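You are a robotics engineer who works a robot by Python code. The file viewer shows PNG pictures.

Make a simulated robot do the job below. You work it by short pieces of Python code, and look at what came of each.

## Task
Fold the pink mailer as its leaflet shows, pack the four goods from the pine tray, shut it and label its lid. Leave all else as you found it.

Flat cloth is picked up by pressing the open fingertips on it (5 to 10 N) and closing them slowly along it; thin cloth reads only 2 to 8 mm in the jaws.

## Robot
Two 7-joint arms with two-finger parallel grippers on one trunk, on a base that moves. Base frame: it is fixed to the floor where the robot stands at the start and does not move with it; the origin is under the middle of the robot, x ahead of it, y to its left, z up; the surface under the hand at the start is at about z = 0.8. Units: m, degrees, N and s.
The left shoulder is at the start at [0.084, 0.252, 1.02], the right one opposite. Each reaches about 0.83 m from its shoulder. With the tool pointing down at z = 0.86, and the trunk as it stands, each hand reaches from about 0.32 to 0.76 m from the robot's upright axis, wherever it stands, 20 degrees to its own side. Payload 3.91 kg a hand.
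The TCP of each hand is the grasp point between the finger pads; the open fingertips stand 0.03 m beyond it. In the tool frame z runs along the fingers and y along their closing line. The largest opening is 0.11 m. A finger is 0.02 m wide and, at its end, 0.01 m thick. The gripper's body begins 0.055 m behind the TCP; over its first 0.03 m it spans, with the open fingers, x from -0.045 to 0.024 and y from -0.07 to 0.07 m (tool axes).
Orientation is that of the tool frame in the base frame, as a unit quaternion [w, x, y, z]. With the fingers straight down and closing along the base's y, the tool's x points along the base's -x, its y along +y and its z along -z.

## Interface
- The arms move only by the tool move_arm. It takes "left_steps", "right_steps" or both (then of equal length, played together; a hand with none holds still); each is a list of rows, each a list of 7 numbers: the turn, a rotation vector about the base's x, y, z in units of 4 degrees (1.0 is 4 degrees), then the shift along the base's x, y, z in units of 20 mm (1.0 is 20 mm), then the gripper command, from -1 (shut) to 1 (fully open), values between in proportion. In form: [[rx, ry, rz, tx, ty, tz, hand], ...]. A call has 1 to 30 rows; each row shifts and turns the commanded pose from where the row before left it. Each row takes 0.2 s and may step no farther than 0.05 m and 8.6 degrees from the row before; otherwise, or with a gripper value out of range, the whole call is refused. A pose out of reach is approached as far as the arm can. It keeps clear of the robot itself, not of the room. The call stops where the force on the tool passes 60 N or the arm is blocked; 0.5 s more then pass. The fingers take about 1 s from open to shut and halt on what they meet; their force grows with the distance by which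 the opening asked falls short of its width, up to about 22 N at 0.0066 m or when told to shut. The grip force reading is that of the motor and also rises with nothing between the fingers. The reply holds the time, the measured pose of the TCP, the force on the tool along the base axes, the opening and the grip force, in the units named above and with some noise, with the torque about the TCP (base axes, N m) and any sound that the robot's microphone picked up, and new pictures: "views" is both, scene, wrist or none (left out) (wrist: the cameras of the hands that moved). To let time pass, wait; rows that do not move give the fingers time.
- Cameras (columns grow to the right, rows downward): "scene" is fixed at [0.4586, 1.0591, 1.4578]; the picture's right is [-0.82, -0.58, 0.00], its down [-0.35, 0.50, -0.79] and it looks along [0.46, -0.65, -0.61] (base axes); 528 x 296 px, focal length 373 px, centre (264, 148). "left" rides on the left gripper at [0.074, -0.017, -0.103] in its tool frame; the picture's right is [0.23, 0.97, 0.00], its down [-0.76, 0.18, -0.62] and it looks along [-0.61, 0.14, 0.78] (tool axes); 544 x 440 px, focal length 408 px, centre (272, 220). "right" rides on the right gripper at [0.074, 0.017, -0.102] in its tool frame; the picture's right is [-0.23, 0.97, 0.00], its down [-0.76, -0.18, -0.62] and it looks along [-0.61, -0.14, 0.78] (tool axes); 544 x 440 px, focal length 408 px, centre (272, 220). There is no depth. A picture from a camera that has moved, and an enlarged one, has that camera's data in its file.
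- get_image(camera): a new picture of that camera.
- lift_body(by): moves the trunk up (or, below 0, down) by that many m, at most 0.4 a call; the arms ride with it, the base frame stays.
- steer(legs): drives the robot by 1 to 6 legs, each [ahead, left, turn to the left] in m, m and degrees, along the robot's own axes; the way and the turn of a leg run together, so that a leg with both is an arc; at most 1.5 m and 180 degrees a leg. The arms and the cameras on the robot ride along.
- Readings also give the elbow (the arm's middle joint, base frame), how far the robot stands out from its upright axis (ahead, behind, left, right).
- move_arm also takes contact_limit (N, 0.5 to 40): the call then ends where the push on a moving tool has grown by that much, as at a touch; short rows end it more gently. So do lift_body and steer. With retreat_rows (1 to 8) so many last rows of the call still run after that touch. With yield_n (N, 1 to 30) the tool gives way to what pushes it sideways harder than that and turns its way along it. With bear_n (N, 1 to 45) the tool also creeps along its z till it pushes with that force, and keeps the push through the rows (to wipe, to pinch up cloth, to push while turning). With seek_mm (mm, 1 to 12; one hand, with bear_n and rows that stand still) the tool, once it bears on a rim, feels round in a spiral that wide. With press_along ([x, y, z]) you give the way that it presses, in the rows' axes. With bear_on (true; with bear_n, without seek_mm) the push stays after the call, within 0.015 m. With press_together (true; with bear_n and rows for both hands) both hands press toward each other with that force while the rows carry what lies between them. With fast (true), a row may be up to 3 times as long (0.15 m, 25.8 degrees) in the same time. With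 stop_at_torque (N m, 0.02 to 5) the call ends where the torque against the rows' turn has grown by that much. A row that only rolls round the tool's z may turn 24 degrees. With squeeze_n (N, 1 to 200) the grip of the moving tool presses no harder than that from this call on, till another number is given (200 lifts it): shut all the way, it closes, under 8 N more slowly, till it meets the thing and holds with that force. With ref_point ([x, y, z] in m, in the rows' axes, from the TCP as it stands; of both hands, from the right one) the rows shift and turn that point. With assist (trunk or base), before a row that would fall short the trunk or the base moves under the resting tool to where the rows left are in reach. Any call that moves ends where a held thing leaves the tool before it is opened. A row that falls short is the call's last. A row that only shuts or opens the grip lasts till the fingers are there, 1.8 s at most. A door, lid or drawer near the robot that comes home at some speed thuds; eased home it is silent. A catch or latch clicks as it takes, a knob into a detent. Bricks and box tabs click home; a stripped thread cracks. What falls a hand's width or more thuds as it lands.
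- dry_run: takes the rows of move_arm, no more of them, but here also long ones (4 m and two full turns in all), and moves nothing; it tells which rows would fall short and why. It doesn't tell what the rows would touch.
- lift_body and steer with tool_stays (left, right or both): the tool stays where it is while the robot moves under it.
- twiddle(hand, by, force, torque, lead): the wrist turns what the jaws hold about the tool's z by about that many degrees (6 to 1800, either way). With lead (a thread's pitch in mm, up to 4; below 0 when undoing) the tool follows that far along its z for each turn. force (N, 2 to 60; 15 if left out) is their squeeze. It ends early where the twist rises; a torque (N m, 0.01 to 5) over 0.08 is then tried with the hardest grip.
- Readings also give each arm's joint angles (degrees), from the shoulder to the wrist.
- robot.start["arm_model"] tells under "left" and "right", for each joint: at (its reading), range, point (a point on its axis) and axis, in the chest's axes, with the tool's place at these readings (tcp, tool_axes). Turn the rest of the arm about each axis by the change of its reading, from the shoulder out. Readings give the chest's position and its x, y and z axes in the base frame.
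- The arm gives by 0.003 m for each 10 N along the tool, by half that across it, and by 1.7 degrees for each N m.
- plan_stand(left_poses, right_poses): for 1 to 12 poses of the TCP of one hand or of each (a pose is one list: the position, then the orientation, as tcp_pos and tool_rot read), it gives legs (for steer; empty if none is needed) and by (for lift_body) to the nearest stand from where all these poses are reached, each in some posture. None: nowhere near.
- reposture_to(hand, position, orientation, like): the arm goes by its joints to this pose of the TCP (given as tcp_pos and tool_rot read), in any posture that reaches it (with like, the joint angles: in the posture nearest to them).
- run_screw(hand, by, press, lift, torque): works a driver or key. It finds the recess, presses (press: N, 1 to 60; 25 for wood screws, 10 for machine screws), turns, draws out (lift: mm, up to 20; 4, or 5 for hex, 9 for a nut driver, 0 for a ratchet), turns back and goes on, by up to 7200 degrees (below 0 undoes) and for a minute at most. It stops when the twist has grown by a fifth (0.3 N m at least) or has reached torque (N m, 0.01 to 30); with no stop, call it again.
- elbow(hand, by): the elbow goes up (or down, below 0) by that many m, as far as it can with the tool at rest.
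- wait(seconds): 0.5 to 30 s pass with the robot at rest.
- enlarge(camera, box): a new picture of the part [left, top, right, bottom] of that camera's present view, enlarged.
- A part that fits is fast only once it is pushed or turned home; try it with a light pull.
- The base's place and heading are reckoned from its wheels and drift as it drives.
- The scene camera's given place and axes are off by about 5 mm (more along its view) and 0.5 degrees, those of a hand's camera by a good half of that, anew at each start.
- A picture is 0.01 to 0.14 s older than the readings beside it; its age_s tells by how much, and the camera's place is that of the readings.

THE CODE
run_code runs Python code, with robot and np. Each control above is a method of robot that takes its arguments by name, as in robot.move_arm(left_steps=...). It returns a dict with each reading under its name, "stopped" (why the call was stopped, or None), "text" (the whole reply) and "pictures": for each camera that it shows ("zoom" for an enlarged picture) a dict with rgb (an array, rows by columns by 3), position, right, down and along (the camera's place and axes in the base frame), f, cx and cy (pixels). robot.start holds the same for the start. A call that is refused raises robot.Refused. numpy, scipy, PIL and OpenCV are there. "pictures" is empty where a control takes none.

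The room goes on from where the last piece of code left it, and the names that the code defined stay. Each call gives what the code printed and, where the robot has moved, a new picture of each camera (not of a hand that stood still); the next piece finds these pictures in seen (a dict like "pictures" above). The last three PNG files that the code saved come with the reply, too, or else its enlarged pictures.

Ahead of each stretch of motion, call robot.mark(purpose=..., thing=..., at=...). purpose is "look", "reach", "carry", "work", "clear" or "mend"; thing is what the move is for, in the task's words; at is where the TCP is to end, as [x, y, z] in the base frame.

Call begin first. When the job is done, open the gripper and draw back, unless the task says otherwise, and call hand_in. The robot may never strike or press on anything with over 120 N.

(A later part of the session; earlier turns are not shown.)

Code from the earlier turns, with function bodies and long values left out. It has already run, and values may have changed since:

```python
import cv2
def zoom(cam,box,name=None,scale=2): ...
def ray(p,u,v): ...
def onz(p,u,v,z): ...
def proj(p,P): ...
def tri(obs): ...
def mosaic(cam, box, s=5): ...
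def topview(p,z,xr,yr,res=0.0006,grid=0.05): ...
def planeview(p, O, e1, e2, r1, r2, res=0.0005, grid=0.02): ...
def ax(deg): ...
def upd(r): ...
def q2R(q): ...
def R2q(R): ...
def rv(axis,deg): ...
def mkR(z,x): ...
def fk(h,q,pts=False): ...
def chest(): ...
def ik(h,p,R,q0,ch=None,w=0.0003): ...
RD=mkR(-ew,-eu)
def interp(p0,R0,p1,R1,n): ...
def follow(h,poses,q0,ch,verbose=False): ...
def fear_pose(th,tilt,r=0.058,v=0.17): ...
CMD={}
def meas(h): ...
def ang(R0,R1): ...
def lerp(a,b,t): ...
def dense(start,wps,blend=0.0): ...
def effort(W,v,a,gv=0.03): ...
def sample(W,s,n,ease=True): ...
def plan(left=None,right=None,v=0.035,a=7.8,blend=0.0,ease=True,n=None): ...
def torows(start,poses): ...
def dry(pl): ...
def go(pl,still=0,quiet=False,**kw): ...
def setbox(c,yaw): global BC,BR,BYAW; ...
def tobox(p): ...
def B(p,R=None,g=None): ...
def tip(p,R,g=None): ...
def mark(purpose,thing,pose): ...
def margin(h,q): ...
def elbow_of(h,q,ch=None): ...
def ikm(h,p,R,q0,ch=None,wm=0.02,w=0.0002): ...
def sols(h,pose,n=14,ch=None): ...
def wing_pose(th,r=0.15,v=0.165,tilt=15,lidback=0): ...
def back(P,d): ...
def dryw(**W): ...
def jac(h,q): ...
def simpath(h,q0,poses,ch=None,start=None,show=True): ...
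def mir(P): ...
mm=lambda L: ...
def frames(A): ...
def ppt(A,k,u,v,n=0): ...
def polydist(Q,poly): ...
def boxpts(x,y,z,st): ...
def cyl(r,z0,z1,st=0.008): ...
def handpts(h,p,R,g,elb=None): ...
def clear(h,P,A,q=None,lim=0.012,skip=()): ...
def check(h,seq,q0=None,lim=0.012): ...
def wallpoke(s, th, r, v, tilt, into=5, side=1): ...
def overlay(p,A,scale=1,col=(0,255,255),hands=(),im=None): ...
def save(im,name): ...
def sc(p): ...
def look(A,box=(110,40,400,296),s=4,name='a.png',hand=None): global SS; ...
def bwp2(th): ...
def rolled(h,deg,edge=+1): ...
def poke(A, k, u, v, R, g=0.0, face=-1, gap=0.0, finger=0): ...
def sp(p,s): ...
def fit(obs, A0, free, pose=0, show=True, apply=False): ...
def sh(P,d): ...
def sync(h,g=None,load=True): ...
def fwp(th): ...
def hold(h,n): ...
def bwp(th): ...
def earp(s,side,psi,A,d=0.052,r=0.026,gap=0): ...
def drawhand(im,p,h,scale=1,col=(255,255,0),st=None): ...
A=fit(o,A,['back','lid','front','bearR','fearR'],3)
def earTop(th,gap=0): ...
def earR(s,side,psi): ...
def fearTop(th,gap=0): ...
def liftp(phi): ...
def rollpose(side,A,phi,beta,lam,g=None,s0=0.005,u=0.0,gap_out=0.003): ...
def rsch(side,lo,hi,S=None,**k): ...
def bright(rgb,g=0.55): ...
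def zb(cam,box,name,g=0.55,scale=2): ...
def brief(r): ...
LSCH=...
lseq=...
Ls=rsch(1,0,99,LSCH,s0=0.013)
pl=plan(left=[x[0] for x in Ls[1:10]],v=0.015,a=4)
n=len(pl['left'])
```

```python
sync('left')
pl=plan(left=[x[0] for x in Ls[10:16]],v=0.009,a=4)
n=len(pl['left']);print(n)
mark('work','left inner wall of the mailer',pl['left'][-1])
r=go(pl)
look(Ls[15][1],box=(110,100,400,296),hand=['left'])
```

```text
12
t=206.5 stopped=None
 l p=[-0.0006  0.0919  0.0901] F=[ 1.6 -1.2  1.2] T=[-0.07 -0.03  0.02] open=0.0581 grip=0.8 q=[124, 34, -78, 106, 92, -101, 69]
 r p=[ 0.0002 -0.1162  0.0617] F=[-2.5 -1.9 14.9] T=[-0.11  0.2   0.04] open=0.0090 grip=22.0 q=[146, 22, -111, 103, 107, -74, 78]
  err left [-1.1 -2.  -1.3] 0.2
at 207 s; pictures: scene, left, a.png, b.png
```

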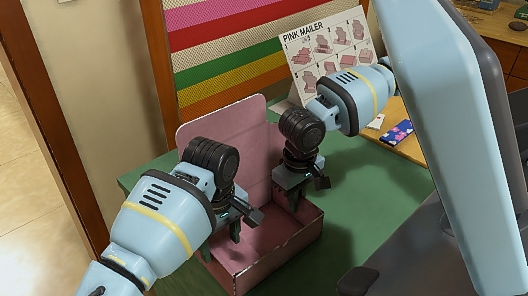

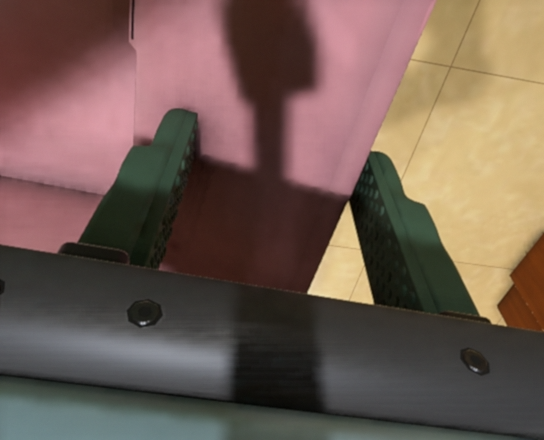

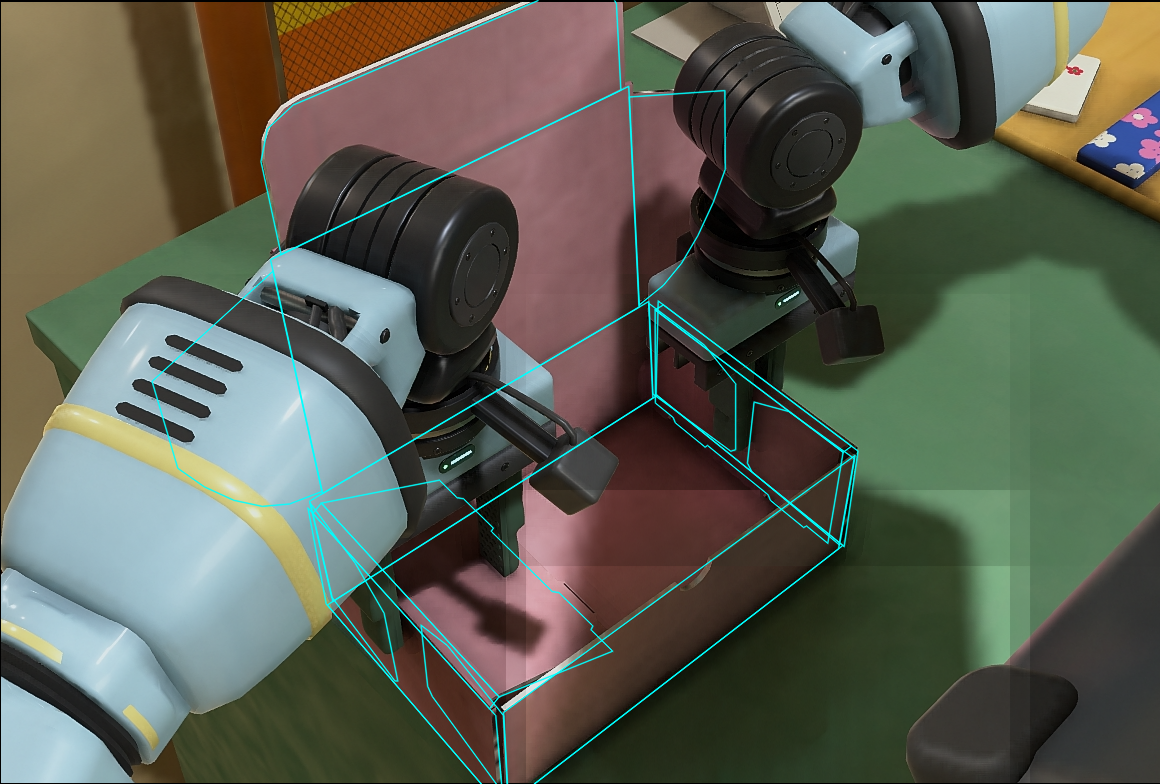

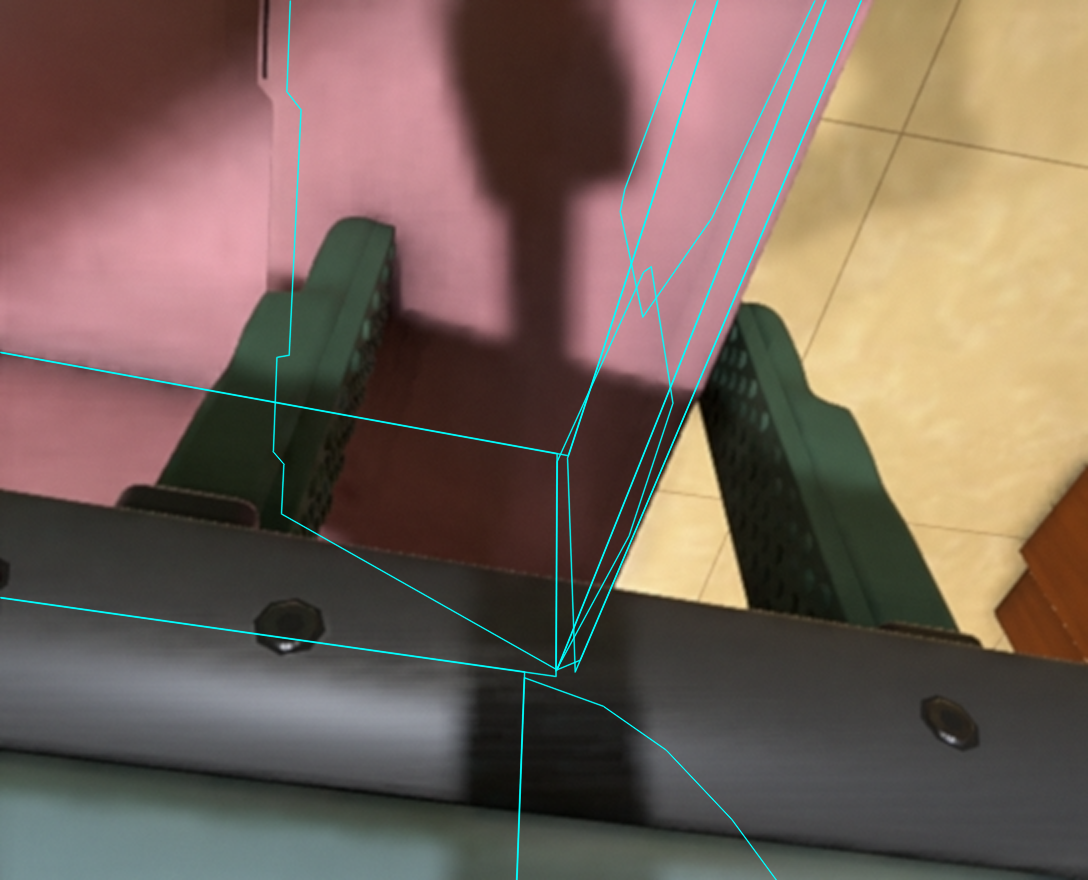

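```python
sync('left')
wp=[x[0] for x in Ls[16:19]]+[B((0,0.109,0.0625),RD,0.027),B((0,0.1125,0.064),RD,0.018)]
pl=plan(left=wp,v=0.006,a=4)
print(len(pl['left']),[round(p[2],3) for p in pl['left']])
mark('work','left inner wall of the mailer',pl['left'][-1])
r=go(pl,still=2)
AA=dict(A,sideL=90,spineL=85,innerL=85)
look(AA,box=(110,100,400,296),hand=['left'])
```

```text
8 [np.float64(0.056), np.float64(0.054), np.float64(0.051), np.float64(0.046), np.float64(0.041), np.float64(0.034), np.float64(0.024), np.float64(0.018)]
t=208.8 stopped=None
 l p=[0.0009 0.1105 0.065 ] F=[-0.6 -9.7  3.2] T=[-0.46 -0.13  0.07] open=0.0219 grip=13.4 q=[120, 38, -79, 107, 90, -98, 66]
 r p=[ 0.0002 -0.1136  0.0605] F=[-0.4  3.3 12.9] T=[0.11 0.01 0.  ] open=0.0090 grip=21.8 q=[146, 22, -111, 103, 107, -74, 78]
  err left [ 0.4 -2.2  1. ] 1.0
at 209 s; pictures: scene, left, a.png, b.png
```

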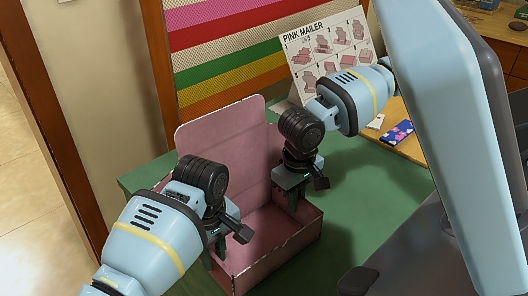

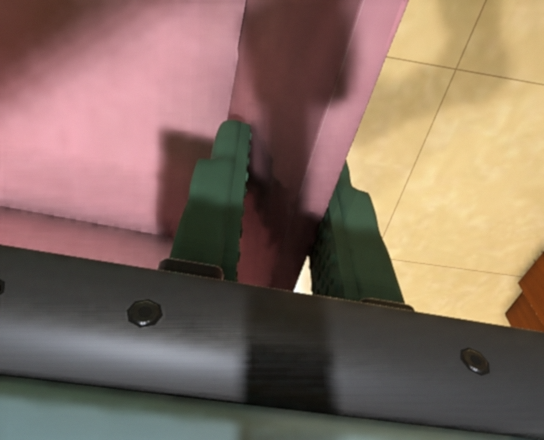

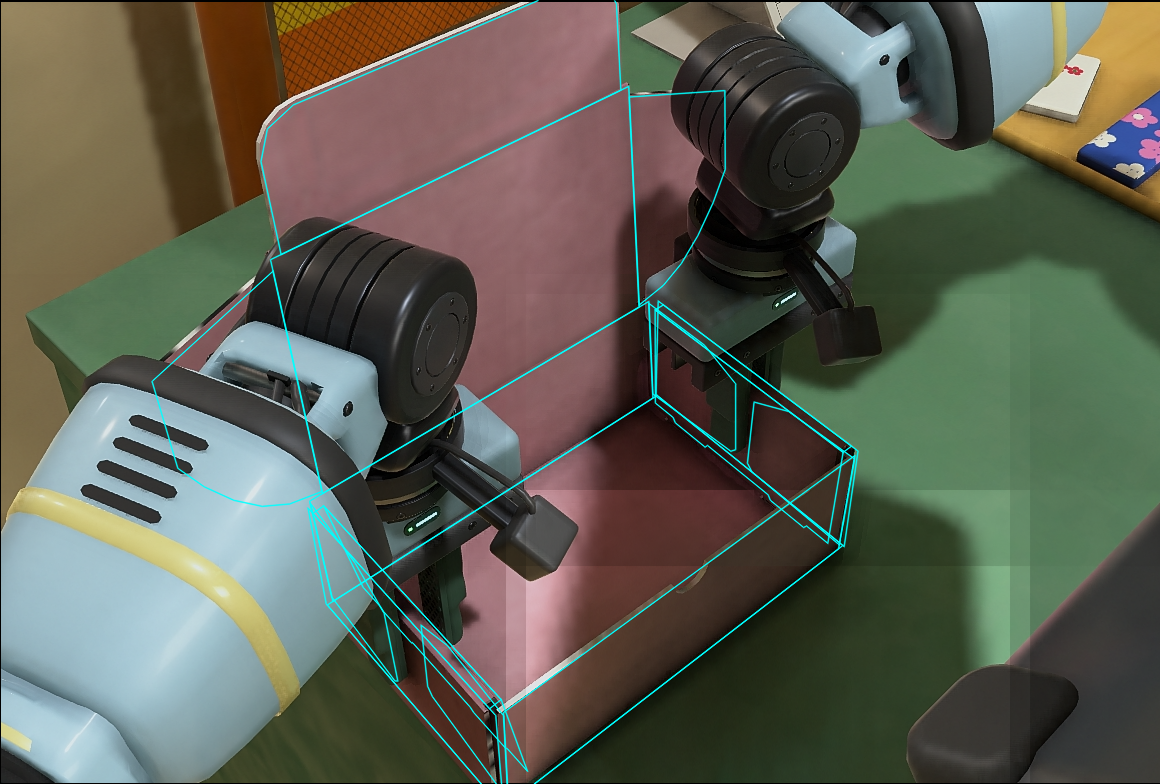

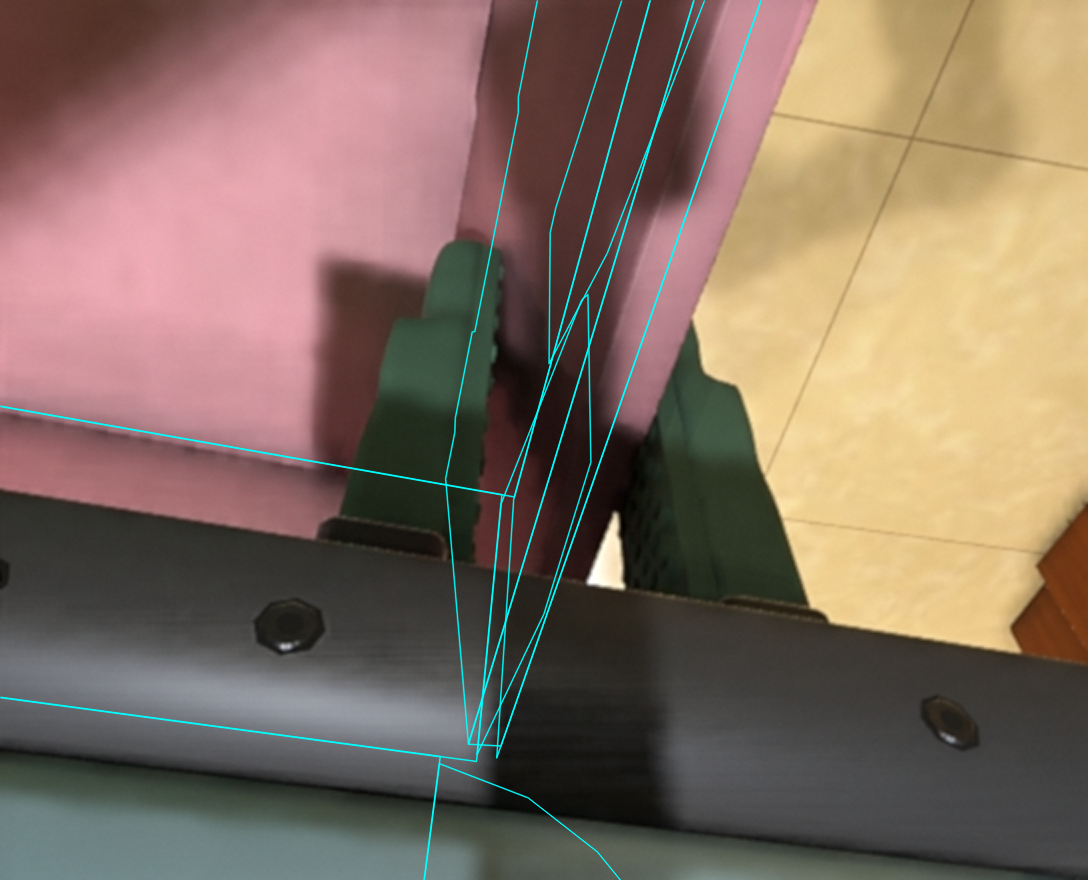

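```python
pl=plan(left=[B((0,0.1145,0.066),RD,0.012),B((0,0.1165,0.0675),RD,0.0)],n=4)
mark('work','left inner wall of the mailer',pl['left'][-1])
r=go(pl,still=3)
AA=dict(A,sideL=90,spineL=90,innerL=90)
look(AA,box=(110,100,400,296),hand=['left'])
```

```text
t=210.3 stopped=None
 l p=[-0.0002  0.1133  0.0653] F=[  0.3 -12.1  -0.6] T=[-0.56 -0.04  0.07] open=0.0199 grip=17.3 q=[120, 38, -78, 108, 90, -98, 66]
 r p=[ 0.001  -0.1129  0.0606] F=[-0.1  7.2 12.2] T=[ 0.24 -0.   -0.04] open=0.0090 grip=22.1 q=[146, 22, -111, 103, 107, -74, 78]
  err left [-1.  -3.1 -2.2] 1.3
at 210 s; pictures: scene, a.png, b.png
```

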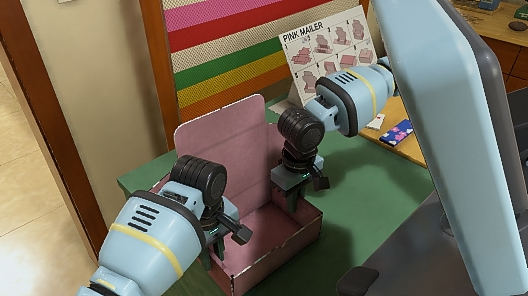

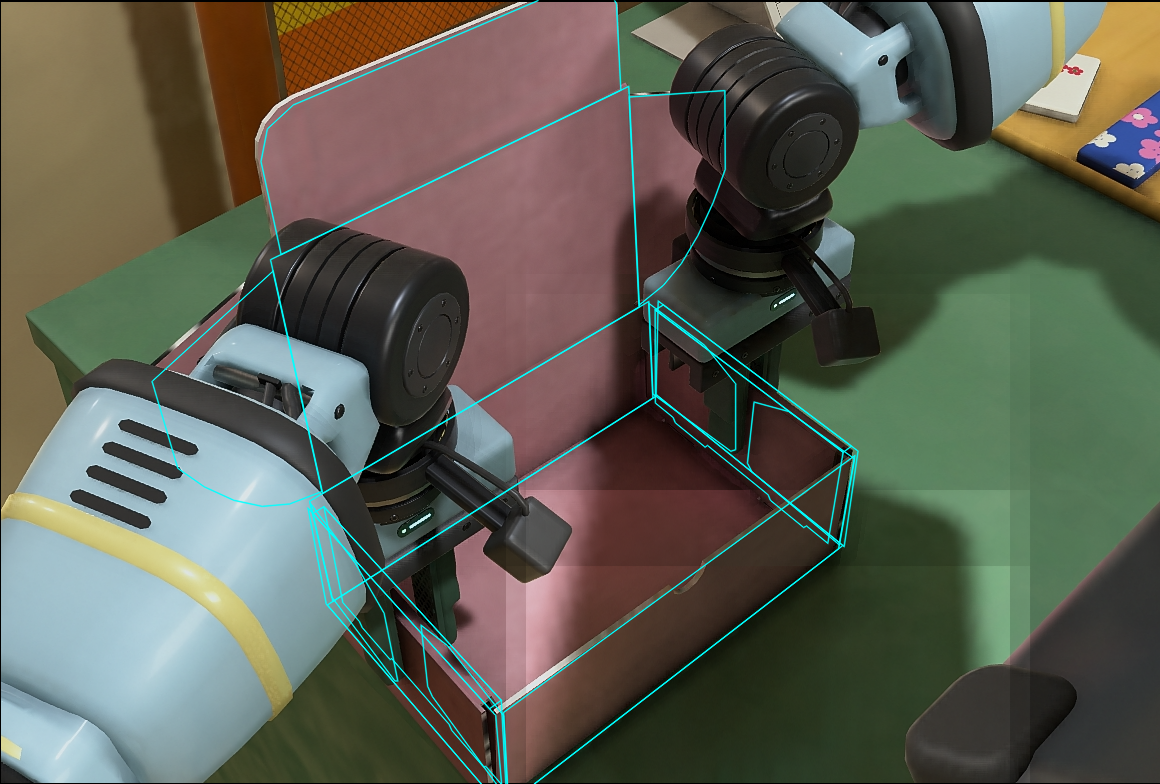

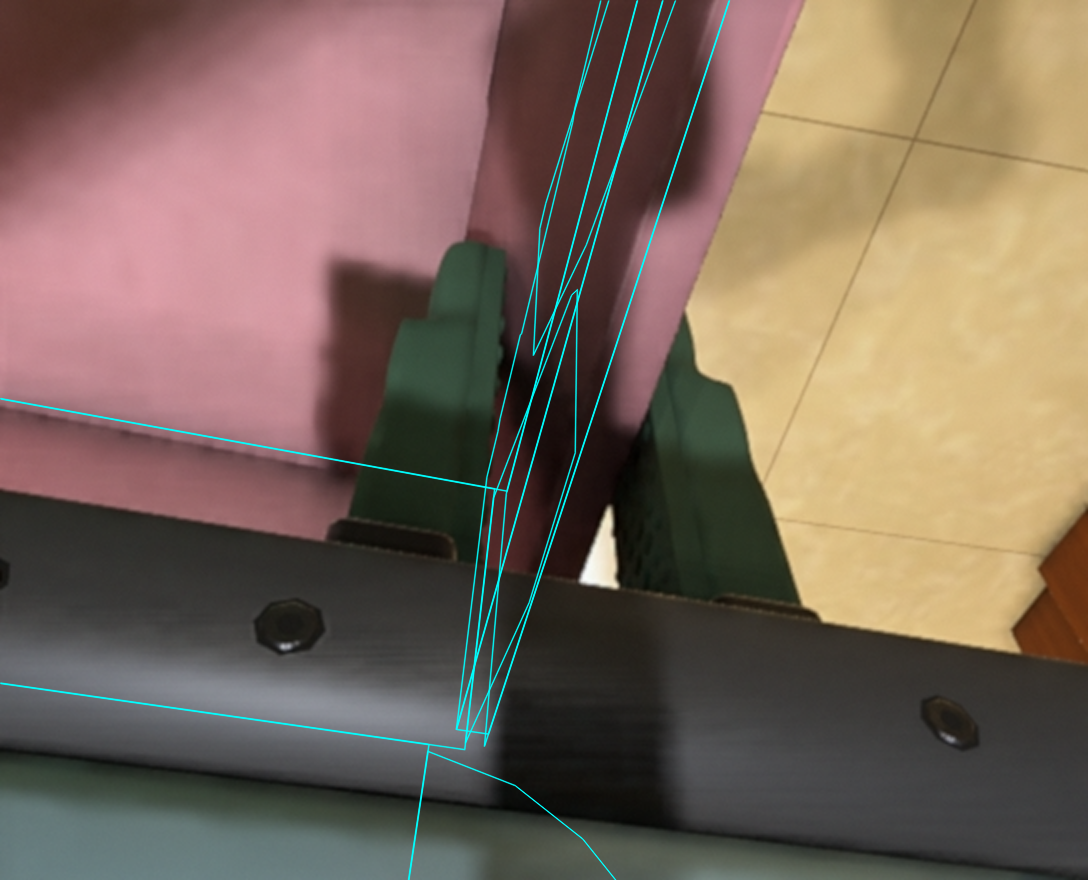

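```python
print(r['text'])
rr=robot.get_image(camera='right');print(rr['text'])
zb('scene',[180,215,280,296],'a.png')
save(cv2.resize(rr['pictures']['right']['rgb'],None,fx=2,fy=2),'b.png')
```

```text
clock: 210.3
left_tcp_pos: [0.7943, 0.753, 0.8666]
left_tool_rot: [-0.003, 0.124, 0.992, -0.011]
left_force: [-1.8, -11.4, -0.6]
left_mean force: [-2.57, -11.79, -0.62]
left_torque: [-0.55, 0.1, 0.07]
left_opening: 0.0199
left_grip_force: 17.3
left_joint angles: [120.4, 38.4, -78.5, 107.6, 90.3, -98.4, 65.8]
left_elbow: [0.7135, 1.049, 1.0062]
right_tcp_pos: [0.741, 0.5332, 0.8619]
right_tool_rot: [0.001, 0.123, 0.992, 0.003]
right_force: [1.6, 7.5, 11.5]
right_mean force: [1.6, 7.01, 12.16]
right_torque: [0.23, -0.06, -0.04]
right_opening: 0.009
right_grip_force: 22.1
right_joint angles: [145.9, 21.5, -110.7, 102.8, 107.2, -73.8, 78.3]
right_elbow: [0.5828, 0.2764, 1.1243]
left joints allow a turn about the tool's z of: [230.0, -100.0]
trunk travel left (down, up): [-0.282, 0.232]
robot x, y, heading: [0.2777, 0.6913, -11.0]
stands out: [0.547, 0.319, 0.504, 0.415]
chest position: [0.3391, 0.6807, 1.0317]
chest axes: [[0.8078, -0.1591, -0.5676], [0.1934, 0.9811, 0.0003], [0.5568, -0.11, 0.8233]]
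taken
at 210 s; pictures: a.png, b.png
```

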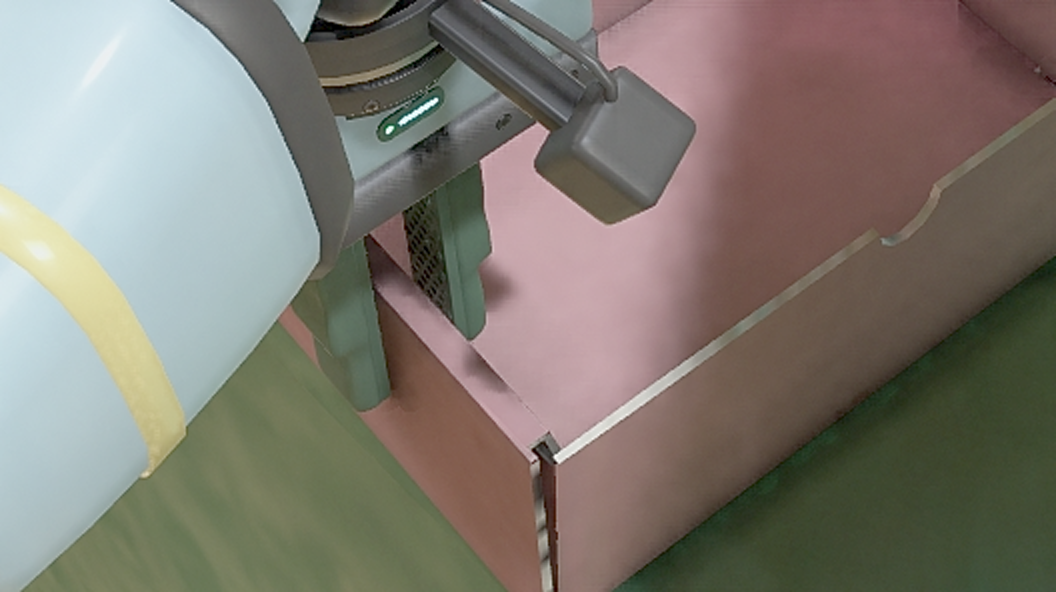

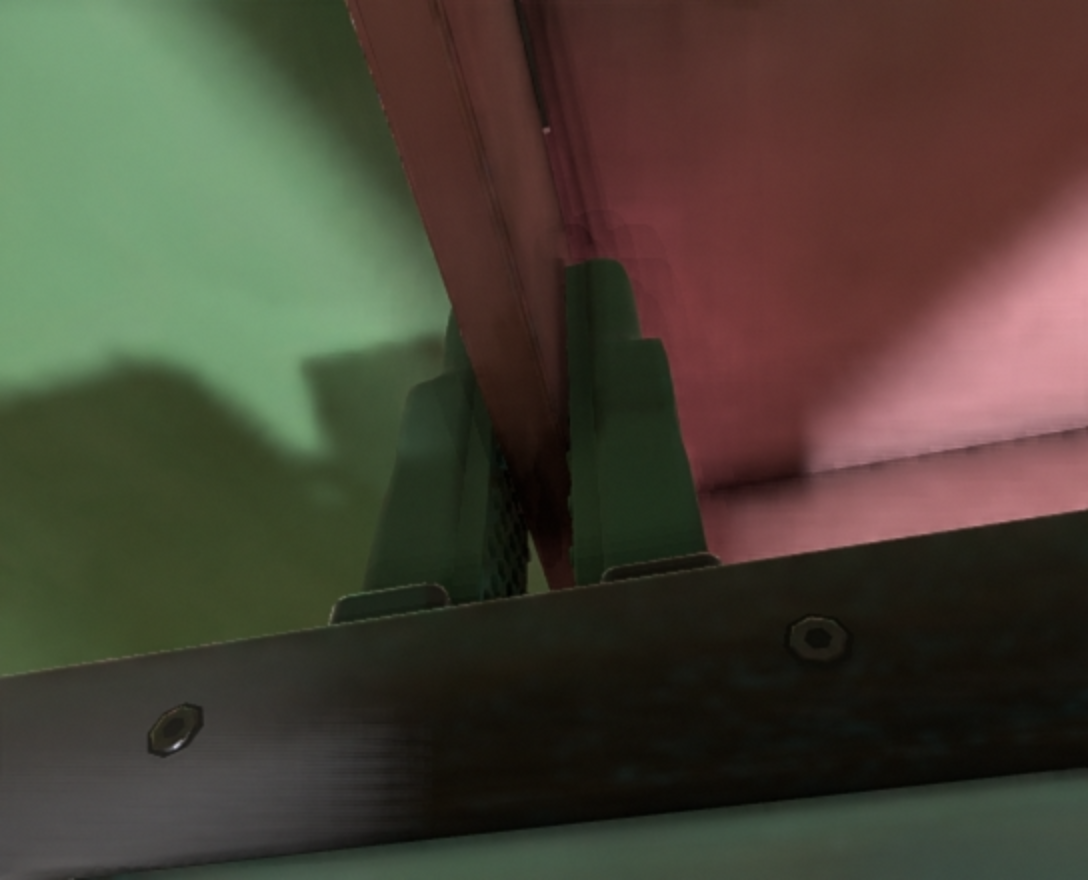

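```python
pl=plan(left=[B((0,0.116,0.072),RD,0.0)],n=3)
mark('work','left inner wall of the mailer',pl['left'][-1])
r=go(pl,still=3)
look(AA,box=(110,100,400,296),hand=['left'])
```

```text
t=211.6 stopped=None
 l p=[0.0001 0.114  0.0696] F=[  0.6 -10.8  -1.4] T=[-0.53 -0.05  0.07] open=0.0187 grip=20.3 q=[121, 38, -78, 108, 90, -99, 66]
 r p=[ 0.001  -0.1128  0.0605] F=[-0.6  6.4 12.2] T=[ 0.42  0.03 -0.04] open=0.0091 grip=21.9 q=[146, 22, -111, 103, 107, -73, 78]
  err left [-0.4 -2.  -2.4] 0.9
at 212 s; pictures: scene, left, a.png, b.png
```

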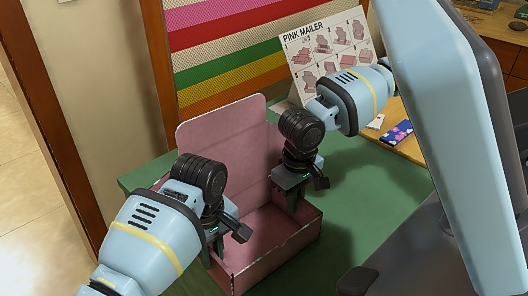

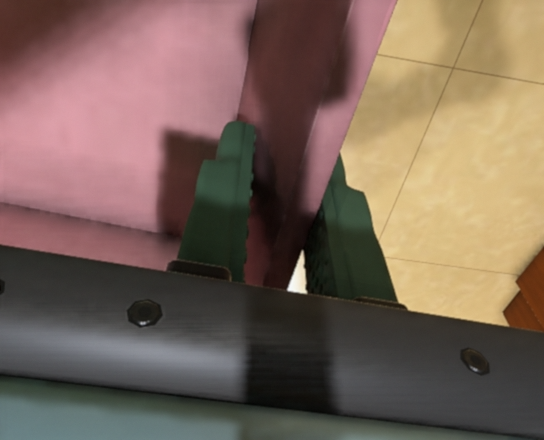

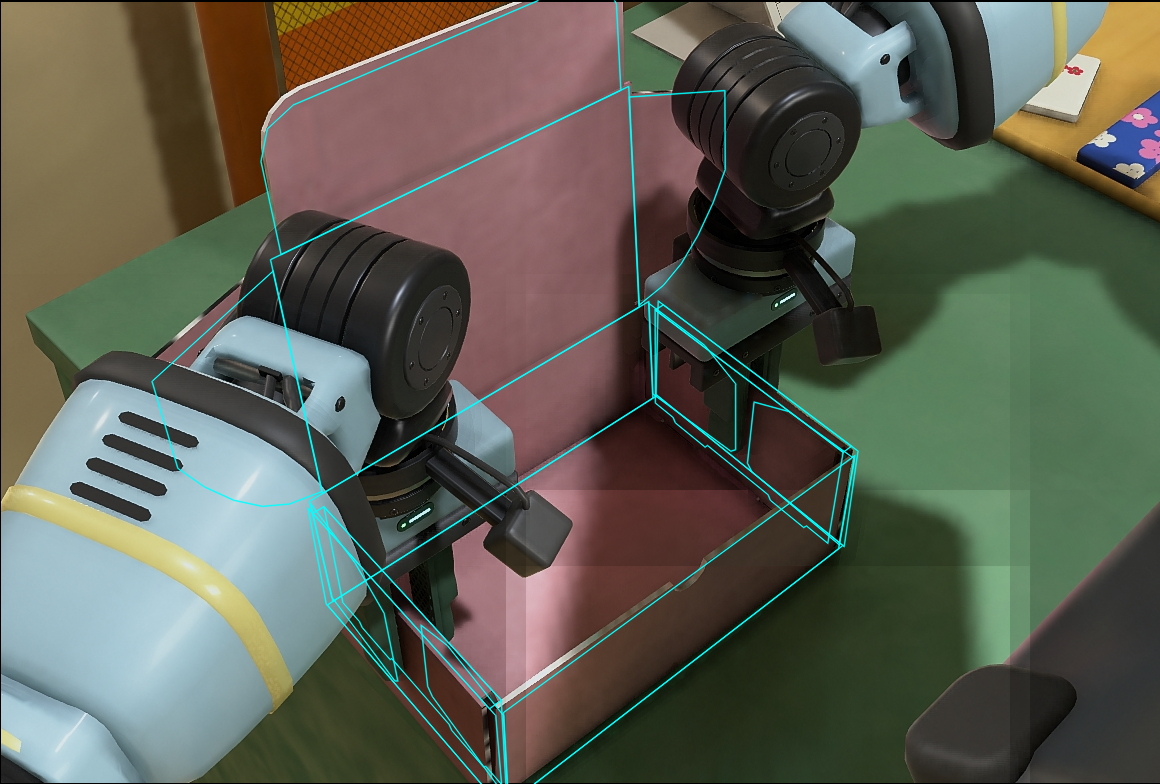

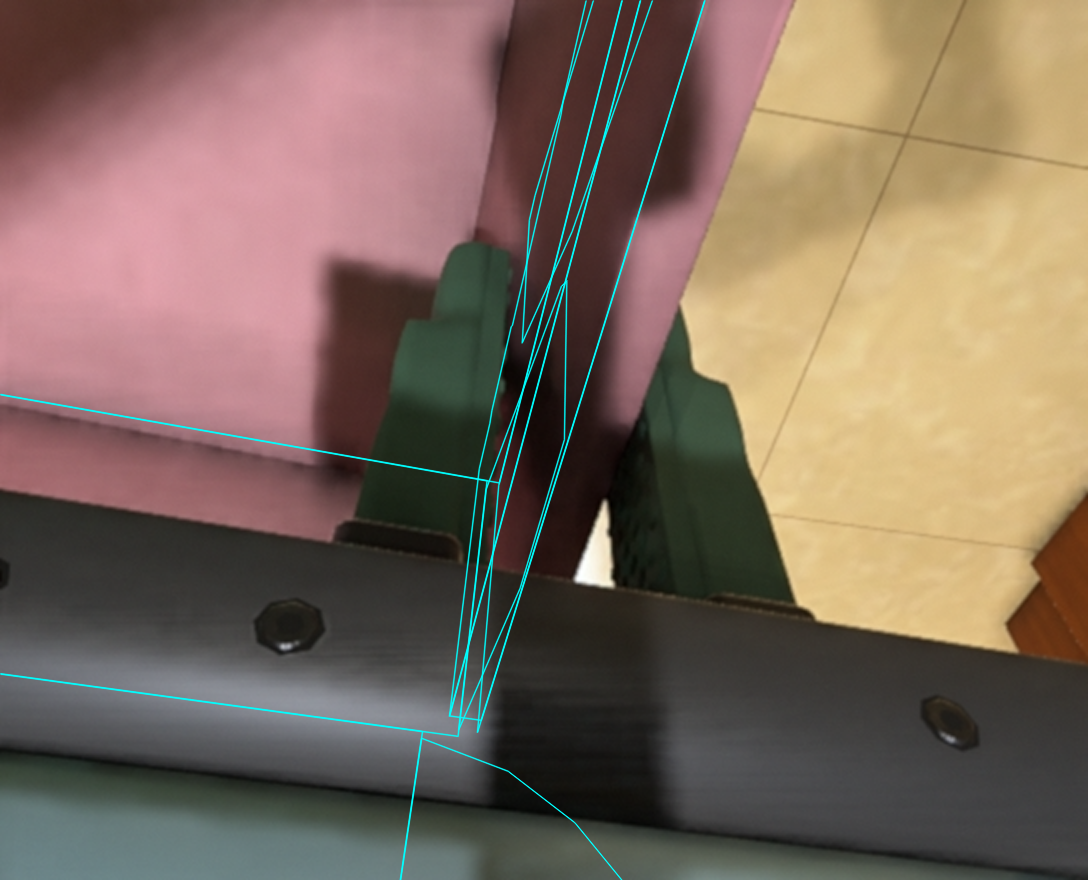

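```python
pl=plan(left=[B((0,0.1125,0.066),RD,0.025),B((0,0.1105,0.046),RD,0.029)],v=0.006)
print(len(pl['left']))
mark('mend','left inner wall of the mailer',B((0,0.118,0.047)))
r=go(pl)
pl=plan(left=[B((0,0.1125,0.046),RD,0.020),B((0,0.1155,0.0465),RD,0.010),B((0,0.118,0.047),RD,0.0)],n=6)
r=go(pl,still=3)
look(AA,box=(110,100,400,296),hand=['left'])
```

```text
6
t=213.1 stopped=None
 l p=[-0.0005  0.1102  0.0446] F=[-0.1 -1.9  2.2] T=[-0.08 -0.03  0.02] open=0.0289 grip=1.0 q=[119, 38, -80, 108, 88, -98, 66]
 r p=[ 0.001  -0.1129  0.0605] F=[ 0.1  7.  10.6] T=[ 0.11 -0.08 -0.05] open=0.0091 grip=22.3 q=[146, 21, -111, 103, 107, -74, 78]
  err left [-0.6 -0.2 -1.4] 0.4
t=215.0 stopped=None
 l p=[-0.0003  0.1175  0.0466] F=[ 2.  -7.6  2.2] T=[0.09 0.24 0.05] open=0.0092 grip=21.9 q=[119, 39, -80, 108, 88, -97, 66]
 r p=[ 0.001  -0.1134  0.0605] F=[ 0.   6.  12.4] T=[0.05 0.01 0.01] open=0.0091 grip=22.1 q=[146, 21, -111, 103, 107, -74, 78]
  err left [-0.5 -0.4 -0.4] 0.6
at 215 s; pictures: scene, left, a.png, b.png
```

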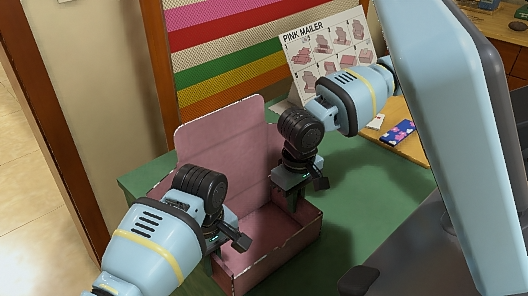

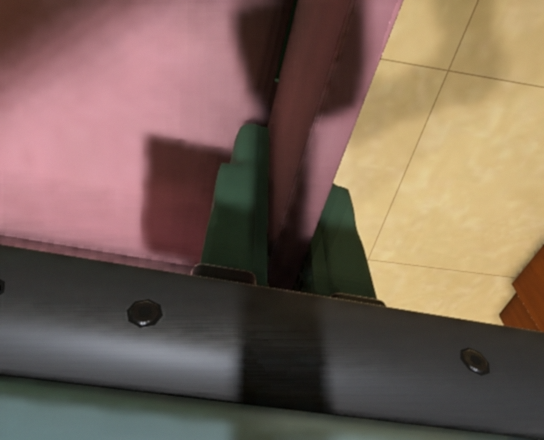

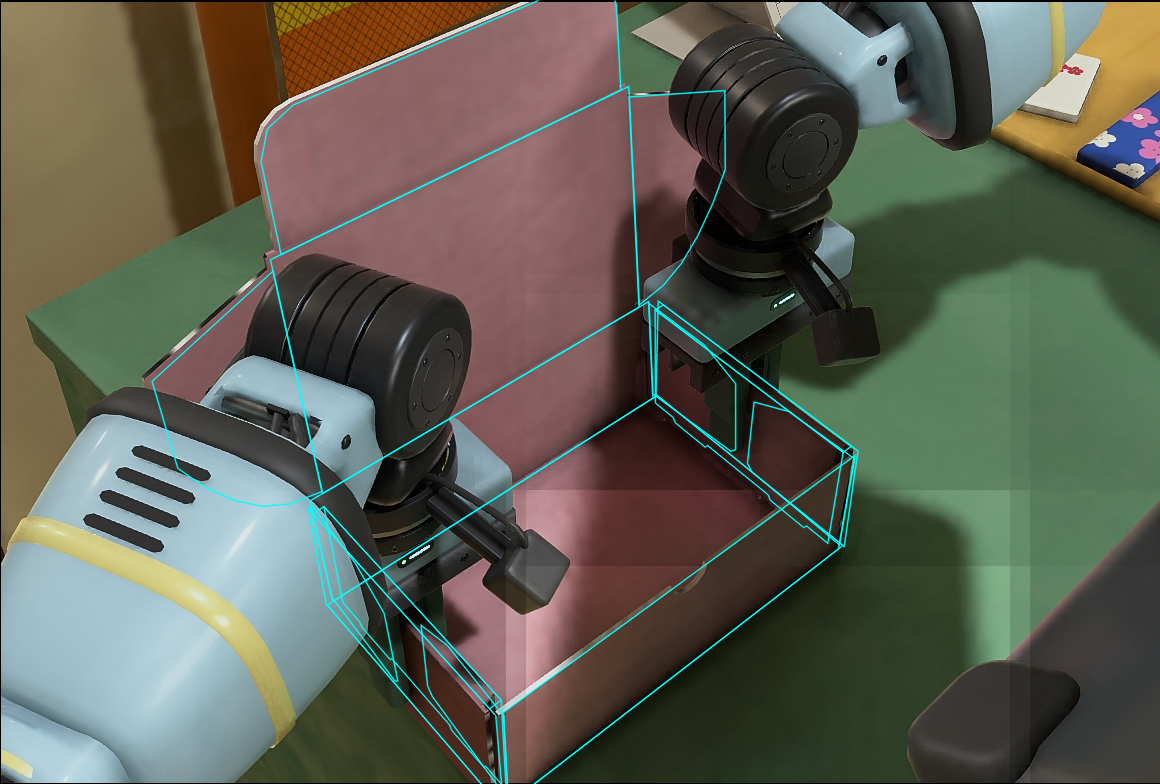

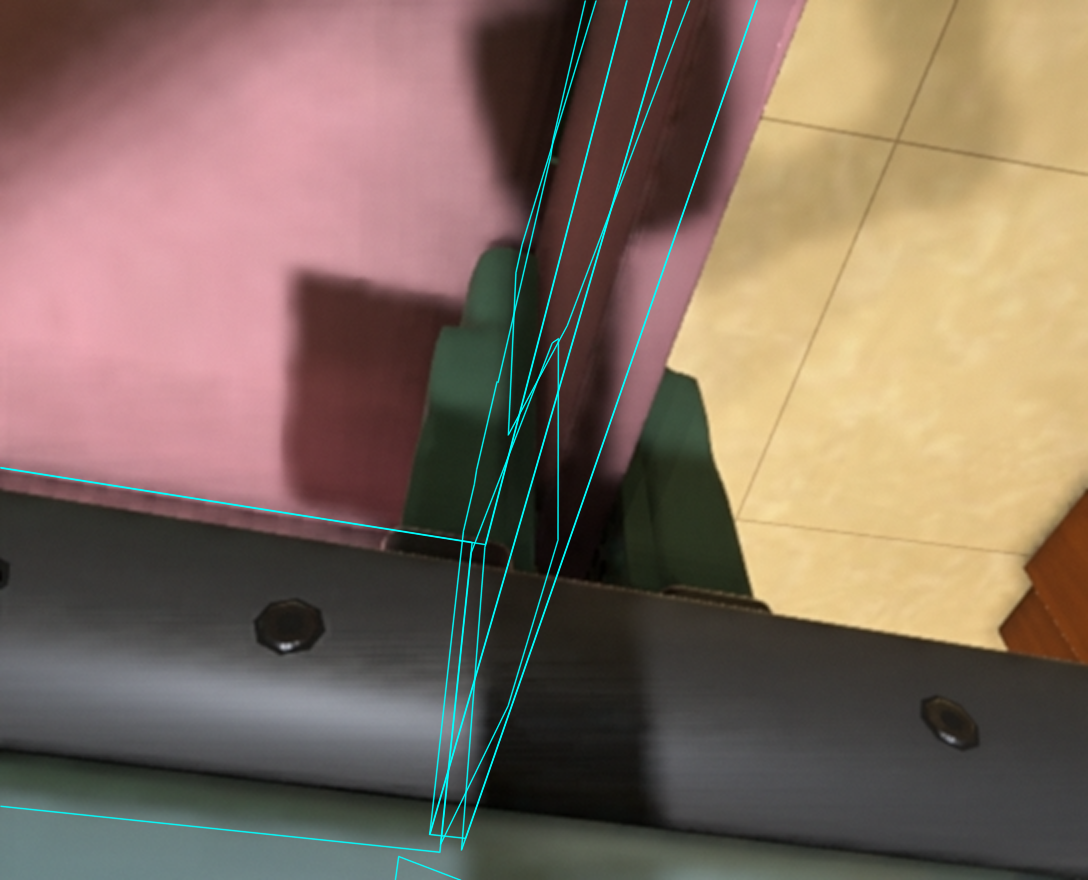

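```python
pl=plan(left=[B((0,0.1175,0.037),RD,0.0)],n=5)
mark('work','tabs of the left inner wall',pl['left'][-1])
r=go(pl,still=3,squeeze_n=10)
look(AA,box=(110,100,400,296),hand=['left'])
```

```text
t=216.7 stopped=None
 l p=[-0.      0.1162  0.0437] F=[-2.7 -2.5 14.9] T=[-0.06 -0.05  0.02] open=0.0091 grip=10.9 q=[118, 39, -81, 108, 87, -97, 66]
 r p=[ 0.001  -0.1134  0.0605] F=[ 2.5  5.6 12.2] T=[ 0.09  0.1  -0.02] open=0.0091 grip=22.3 q=[146, 21, -111, 102, 107, -74, 78]
  >> heard: click, click
  err left [-0.3 -1.3  6.7] 0.4
at 217 s; pictures: scene, left, a.png, b.png
```

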